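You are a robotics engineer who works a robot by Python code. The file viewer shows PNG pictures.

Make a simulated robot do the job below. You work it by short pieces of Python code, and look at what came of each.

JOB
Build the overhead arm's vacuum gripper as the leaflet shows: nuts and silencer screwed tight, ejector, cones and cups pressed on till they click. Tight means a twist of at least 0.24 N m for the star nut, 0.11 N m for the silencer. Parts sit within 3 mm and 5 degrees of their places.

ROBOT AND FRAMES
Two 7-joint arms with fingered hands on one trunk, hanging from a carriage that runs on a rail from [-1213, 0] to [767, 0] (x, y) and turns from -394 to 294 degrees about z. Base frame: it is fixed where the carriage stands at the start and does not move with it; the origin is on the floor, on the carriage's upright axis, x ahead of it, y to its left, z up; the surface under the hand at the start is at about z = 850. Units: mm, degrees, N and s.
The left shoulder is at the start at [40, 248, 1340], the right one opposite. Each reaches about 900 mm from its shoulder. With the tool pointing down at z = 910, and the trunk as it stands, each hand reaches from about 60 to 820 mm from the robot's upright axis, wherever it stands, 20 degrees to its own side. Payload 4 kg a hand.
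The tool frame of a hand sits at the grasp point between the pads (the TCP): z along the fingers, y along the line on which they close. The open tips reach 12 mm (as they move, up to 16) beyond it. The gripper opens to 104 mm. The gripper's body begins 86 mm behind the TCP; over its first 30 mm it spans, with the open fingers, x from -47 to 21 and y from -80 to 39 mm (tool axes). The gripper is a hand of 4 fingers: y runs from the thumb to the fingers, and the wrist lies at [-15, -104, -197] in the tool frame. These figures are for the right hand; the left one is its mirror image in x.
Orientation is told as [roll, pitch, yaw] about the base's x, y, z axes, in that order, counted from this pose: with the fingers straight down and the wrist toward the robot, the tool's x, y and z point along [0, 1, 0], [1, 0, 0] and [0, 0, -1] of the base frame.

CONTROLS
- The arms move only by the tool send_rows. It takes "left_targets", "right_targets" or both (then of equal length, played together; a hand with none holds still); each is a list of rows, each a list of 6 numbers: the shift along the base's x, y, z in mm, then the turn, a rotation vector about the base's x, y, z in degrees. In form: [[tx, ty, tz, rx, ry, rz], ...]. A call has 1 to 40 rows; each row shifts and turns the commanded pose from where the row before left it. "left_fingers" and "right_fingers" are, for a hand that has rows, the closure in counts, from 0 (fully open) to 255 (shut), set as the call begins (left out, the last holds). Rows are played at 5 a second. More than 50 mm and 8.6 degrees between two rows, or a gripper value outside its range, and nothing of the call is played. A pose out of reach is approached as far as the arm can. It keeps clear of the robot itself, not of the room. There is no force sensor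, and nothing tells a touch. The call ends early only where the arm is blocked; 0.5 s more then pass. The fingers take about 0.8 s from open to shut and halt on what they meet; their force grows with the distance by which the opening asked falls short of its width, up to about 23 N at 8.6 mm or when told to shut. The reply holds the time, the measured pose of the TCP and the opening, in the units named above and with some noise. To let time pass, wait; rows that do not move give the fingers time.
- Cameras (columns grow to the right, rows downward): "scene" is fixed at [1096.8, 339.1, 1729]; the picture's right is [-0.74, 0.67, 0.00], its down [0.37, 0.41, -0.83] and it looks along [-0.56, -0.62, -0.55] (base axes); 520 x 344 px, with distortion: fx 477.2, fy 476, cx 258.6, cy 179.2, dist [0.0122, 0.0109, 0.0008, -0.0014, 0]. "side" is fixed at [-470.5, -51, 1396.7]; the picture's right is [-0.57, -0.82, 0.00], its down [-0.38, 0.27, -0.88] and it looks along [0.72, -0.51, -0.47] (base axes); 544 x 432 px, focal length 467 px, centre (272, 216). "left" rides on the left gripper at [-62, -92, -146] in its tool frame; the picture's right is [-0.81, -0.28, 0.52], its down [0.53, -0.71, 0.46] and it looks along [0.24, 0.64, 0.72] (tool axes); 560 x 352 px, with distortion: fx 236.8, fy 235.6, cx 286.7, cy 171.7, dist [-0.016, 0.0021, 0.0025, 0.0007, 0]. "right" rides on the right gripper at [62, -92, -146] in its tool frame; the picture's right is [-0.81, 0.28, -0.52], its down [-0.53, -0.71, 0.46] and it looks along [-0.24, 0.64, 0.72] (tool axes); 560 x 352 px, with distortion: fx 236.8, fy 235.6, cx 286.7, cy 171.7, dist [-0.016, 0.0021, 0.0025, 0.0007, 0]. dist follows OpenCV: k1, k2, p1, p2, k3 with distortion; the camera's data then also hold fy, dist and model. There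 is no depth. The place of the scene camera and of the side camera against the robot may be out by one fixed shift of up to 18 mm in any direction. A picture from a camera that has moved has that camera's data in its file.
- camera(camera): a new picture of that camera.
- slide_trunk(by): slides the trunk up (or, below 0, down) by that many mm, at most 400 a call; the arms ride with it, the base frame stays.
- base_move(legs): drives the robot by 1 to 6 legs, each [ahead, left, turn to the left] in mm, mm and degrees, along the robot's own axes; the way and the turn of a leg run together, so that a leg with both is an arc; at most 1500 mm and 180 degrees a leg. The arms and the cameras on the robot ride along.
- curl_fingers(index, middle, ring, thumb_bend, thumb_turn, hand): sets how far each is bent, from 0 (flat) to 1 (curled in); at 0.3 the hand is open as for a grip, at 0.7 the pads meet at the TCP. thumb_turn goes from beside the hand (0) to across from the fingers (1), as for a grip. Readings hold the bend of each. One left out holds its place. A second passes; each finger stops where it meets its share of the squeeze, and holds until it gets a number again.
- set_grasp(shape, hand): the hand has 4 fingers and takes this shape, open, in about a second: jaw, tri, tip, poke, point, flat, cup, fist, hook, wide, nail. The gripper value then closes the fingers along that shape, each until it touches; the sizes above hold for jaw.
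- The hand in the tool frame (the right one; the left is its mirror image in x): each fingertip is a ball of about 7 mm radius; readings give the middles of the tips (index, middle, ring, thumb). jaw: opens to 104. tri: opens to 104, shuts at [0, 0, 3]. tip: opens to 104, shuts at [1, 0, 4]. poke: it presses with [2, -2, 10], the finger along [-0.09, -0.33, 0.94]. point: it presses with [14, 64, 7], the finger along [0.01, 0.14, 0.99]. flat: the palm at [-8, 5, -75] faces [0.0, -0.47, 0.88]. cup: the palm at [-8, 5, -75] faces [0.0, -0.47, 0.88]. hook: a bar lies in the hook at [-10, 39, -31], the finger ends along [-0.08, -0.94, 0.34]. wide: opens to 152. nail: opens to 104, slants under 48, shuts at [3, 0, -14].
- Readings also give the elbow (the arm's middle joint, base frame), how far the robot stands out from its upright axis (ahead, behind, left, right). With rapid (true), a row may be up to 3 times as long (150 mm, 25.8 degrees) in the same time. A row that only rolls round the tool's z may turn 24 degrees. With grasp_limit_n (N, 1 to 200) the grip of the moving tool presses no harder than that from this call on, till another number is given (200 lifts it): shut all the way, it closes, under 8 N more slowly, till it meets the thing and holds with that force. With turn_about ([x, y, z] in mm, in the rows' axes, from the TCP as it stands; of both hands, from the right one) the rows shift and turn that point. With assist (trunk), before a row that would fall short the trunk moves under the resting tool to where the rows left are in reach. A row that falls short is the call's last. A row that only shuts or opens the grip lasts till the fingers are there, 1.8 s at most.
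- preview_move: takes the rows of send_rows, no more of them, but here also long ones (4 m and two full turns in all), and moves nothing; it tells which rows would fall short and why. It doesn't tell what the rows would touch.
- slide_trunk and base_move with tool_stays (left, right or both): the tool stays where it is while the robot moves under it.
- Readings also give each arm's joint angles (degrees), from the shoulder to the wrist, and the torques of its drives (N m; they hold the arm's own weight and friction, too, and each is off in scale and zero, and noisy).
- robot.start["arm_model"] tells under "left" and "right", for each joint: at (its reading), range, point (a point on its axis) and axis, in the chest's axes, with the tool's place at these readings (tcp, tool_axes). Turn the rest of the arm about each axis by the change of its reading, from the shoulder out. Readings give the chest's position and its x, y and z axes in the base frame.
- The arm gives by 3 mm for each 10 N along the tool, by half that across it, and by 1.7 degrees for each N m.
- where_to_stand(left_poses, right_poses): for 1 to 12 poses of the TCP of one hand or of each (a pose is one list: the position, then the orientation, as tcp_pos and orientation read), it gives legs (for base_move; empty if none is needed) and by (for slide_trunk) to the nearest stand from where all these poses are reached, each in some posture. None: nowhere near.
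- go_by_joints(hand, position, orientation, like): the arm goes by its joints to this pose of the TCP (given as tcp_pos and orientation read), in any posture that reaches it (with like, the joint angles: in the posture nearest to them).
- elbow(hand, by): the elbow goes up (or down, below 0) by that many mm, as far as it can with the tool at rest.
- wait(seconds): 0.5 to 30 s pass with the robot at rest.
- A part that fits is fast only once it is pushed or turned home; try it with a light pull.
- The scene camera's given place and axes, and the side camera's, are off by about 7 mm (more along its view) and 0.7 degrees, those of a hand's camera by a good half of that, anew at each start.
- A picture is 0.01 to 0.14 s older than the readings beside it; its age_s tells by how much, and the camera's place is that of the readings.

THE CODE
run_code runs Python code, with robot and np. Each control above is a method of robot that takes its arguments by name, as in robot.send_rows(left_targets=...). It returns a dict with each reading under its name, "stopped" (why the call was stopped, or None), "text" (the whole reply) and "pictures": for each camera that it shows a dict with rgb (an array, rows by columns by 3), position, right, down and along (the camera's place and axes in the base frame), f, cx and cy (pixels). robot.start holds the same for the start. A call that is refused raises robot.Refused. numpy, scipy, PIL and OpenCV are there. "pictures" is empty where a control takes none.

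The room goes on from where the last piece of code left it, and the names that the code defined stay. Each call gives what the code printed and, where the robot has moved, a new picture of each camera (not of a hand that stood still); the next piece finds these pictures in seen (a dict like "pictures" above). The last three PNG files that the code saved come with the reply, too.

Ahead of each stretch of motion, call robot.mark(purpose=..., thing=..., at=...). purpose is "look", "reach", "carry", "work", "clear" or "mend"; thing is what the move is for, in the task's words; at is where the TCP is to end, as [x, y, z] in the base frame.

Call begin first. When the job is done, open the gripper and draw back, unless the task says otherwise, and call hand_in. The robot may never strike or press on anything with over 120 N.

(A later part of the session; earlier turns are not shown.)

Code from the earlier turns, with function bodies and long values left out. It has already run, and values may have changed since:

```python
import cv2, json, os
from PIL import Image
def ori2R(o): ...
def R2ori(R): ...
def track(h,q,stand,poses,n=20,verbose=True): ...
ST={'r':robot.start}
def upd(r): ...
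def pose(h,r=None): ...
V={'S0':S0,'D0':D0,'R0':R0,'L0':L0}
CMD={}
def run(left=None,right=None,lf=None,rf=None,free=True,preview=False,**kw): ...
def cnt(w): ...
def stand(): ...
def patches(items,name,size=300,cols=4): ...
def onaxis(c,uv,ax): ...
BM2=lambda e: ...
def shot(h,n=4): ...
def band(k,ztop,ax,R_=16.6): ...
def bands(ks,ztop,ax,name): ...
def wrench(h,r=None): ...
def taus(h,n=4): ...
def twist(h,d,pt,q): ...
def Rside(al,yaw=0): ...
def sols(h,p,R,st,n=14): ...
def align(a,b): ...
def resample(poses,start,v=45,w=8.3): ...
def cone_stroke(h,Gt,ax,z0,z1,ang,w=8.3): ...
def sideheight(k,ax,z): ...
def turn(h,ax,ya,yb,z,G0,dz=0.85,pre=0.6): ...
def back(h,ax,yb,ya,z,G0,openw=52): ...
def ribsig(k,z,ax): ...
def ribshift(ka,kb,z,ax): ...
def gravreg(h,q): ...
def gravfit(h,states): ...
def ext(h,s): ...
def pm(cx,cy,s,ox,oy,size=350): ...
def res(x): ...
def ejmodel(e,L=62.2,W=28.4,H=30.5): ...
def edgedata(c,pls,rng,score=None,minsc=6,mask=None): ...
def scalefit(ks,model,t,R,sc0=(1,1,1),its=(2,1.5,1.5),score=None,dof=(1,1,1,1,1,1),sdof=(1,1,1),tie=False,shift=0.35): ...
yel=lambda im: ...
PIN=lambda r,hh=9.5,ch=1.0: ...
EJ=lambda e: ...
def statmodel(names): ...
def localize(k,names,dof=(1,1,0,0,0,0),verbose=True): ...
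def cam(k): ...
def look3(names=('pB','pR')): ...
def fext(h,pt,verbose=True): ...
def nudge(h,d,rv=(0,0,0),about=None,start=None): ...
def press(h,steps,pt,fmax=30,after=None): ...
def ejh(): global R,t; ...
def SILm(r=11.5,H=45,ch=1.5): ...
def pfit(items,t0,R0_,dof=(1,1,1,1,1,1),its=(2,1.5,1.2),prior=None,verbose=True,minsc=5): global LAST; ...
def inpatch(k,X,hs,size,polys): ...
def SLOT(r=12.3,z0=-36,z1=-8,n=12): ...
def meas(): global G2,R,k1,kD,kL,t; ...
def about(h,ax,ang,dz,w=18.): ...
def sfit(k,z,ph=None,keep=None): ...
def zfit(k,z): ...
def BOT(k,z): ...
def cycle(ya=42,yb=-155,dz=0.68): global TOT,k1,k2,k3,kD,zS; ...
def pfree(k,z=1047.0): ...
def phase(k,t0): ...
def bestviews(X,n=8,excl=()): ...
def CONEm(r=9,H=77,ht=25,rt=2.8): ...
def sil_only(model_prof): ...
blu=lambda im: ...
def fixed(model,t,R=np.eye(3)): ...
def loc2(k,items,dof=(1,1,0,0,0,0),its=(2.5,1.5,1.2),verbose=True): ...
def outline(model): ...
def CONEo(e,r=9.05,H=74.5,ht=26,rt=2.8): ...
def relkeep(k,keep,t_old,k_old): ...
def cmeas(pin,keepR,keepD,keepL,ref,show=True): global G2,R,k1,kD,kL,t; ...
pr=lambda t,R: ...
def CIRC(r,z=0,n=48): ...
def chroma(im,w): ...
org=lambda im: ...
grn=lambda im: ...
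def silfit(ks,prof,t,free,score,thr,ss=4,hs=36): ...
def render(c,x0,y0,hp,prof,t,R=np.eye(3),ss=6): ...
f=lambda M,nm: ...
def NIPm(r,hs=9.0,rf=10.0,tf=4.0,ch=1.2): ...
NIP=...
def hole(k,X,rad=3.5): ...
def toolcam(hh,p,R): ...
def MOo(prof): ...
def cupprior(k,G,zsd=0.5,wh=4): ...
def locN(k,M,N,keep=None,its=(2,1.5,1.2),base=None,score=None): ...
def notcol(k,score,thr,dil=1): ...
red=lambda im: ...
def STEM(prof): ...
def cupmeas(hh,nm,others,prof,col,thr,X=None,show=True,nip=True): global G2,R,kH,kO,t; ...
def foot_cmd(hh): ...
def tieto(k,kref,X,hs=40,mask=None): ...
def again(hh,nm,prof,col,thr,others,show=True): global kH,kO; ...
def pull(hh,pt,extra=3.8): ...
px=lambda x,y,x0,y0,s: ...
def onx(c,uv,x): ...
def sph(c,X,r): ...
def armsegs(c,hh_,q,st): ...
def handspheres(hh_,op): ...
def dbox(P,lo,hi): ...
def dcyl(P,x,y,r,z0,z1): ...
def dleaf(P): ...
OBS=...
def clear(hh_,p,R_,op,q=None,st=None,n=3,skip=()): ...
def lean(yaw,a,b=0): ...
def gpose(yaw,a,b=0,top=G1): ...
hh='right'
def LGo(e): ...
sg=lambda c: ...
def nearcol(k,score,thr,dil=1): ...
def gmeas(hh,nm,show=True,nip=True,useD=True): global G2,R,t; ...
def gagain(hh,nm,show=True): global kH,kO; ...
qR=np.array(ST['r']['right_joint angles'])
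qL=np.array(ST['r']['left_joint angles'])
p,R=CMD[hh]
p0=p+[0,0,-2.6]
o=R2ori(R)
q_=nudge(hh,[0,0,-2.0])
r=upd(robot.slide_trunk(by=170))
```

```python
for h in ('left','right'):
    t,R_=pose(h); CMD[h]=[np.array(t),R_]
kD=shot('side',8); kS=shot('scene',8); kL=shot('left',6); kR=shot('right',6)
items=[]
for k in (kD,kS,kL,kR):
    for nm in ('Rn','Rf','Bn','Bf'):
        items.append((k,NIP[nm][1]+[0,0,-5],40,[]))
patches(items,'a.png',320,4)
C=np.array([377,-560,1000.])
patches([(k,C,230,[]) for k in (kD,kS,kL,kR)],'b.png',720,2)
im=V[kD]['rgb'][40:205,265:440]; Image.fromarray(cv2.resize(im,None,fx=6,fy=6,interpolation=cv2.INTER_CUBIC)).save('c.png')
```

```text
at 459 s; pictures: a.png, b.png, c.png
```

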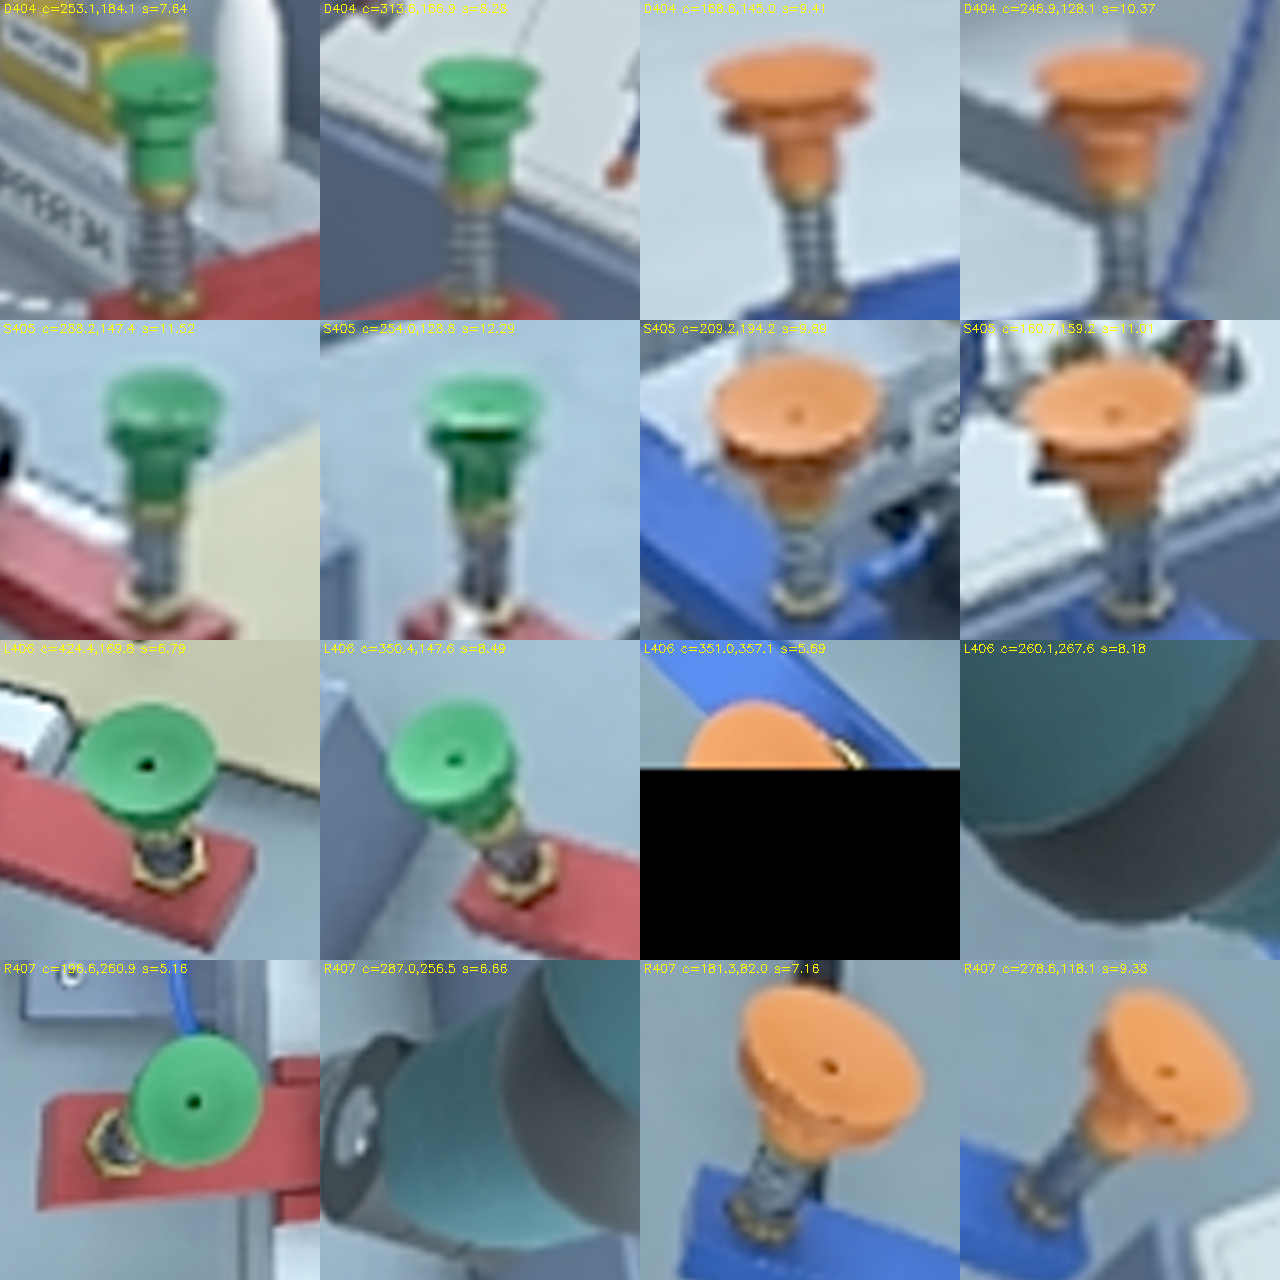

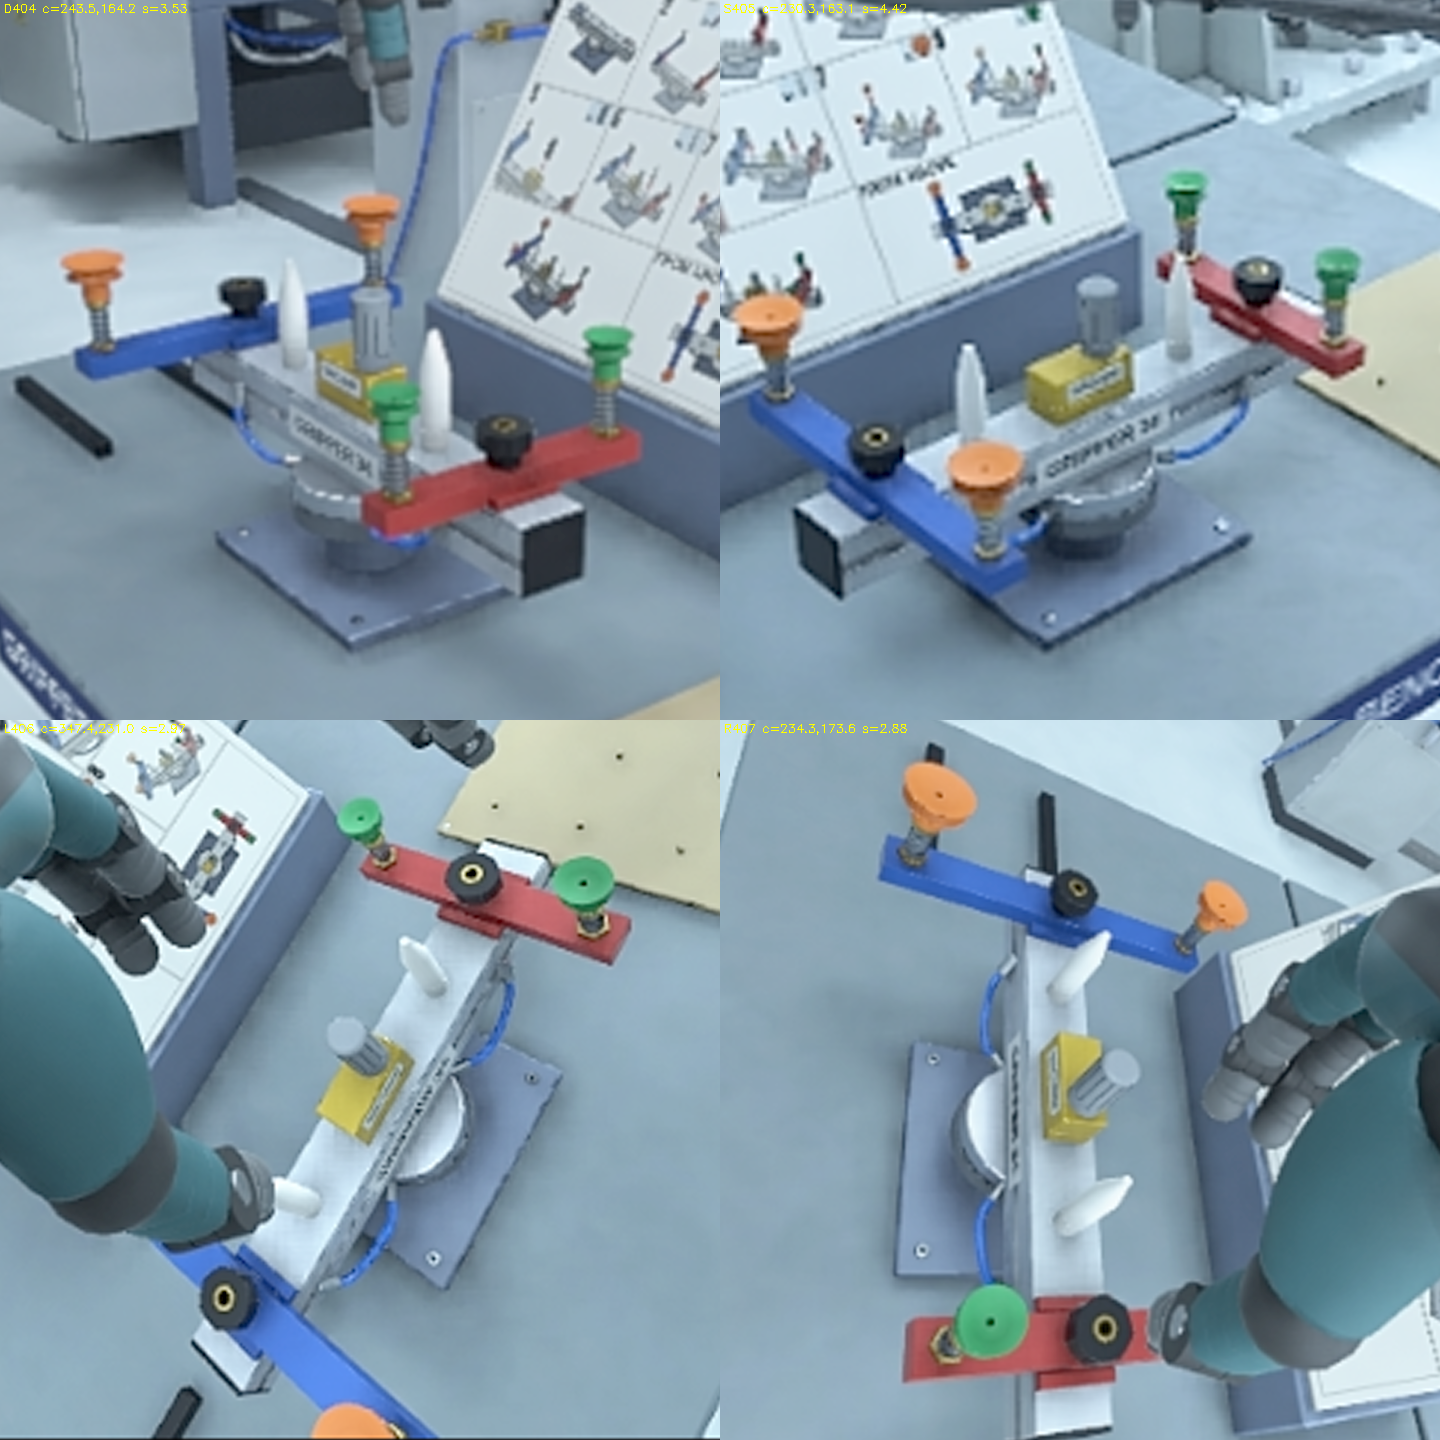

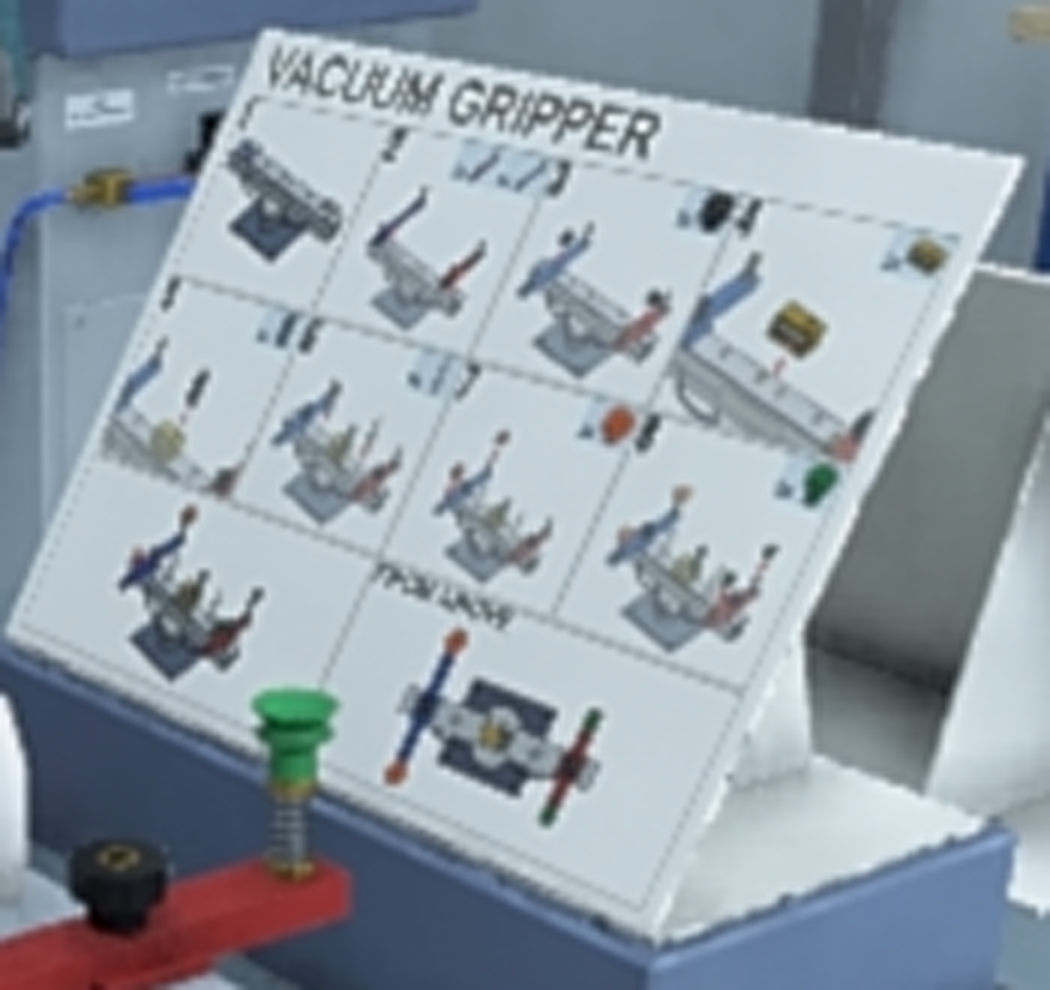

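Request:
hand_in()

```text
Handed in.
```

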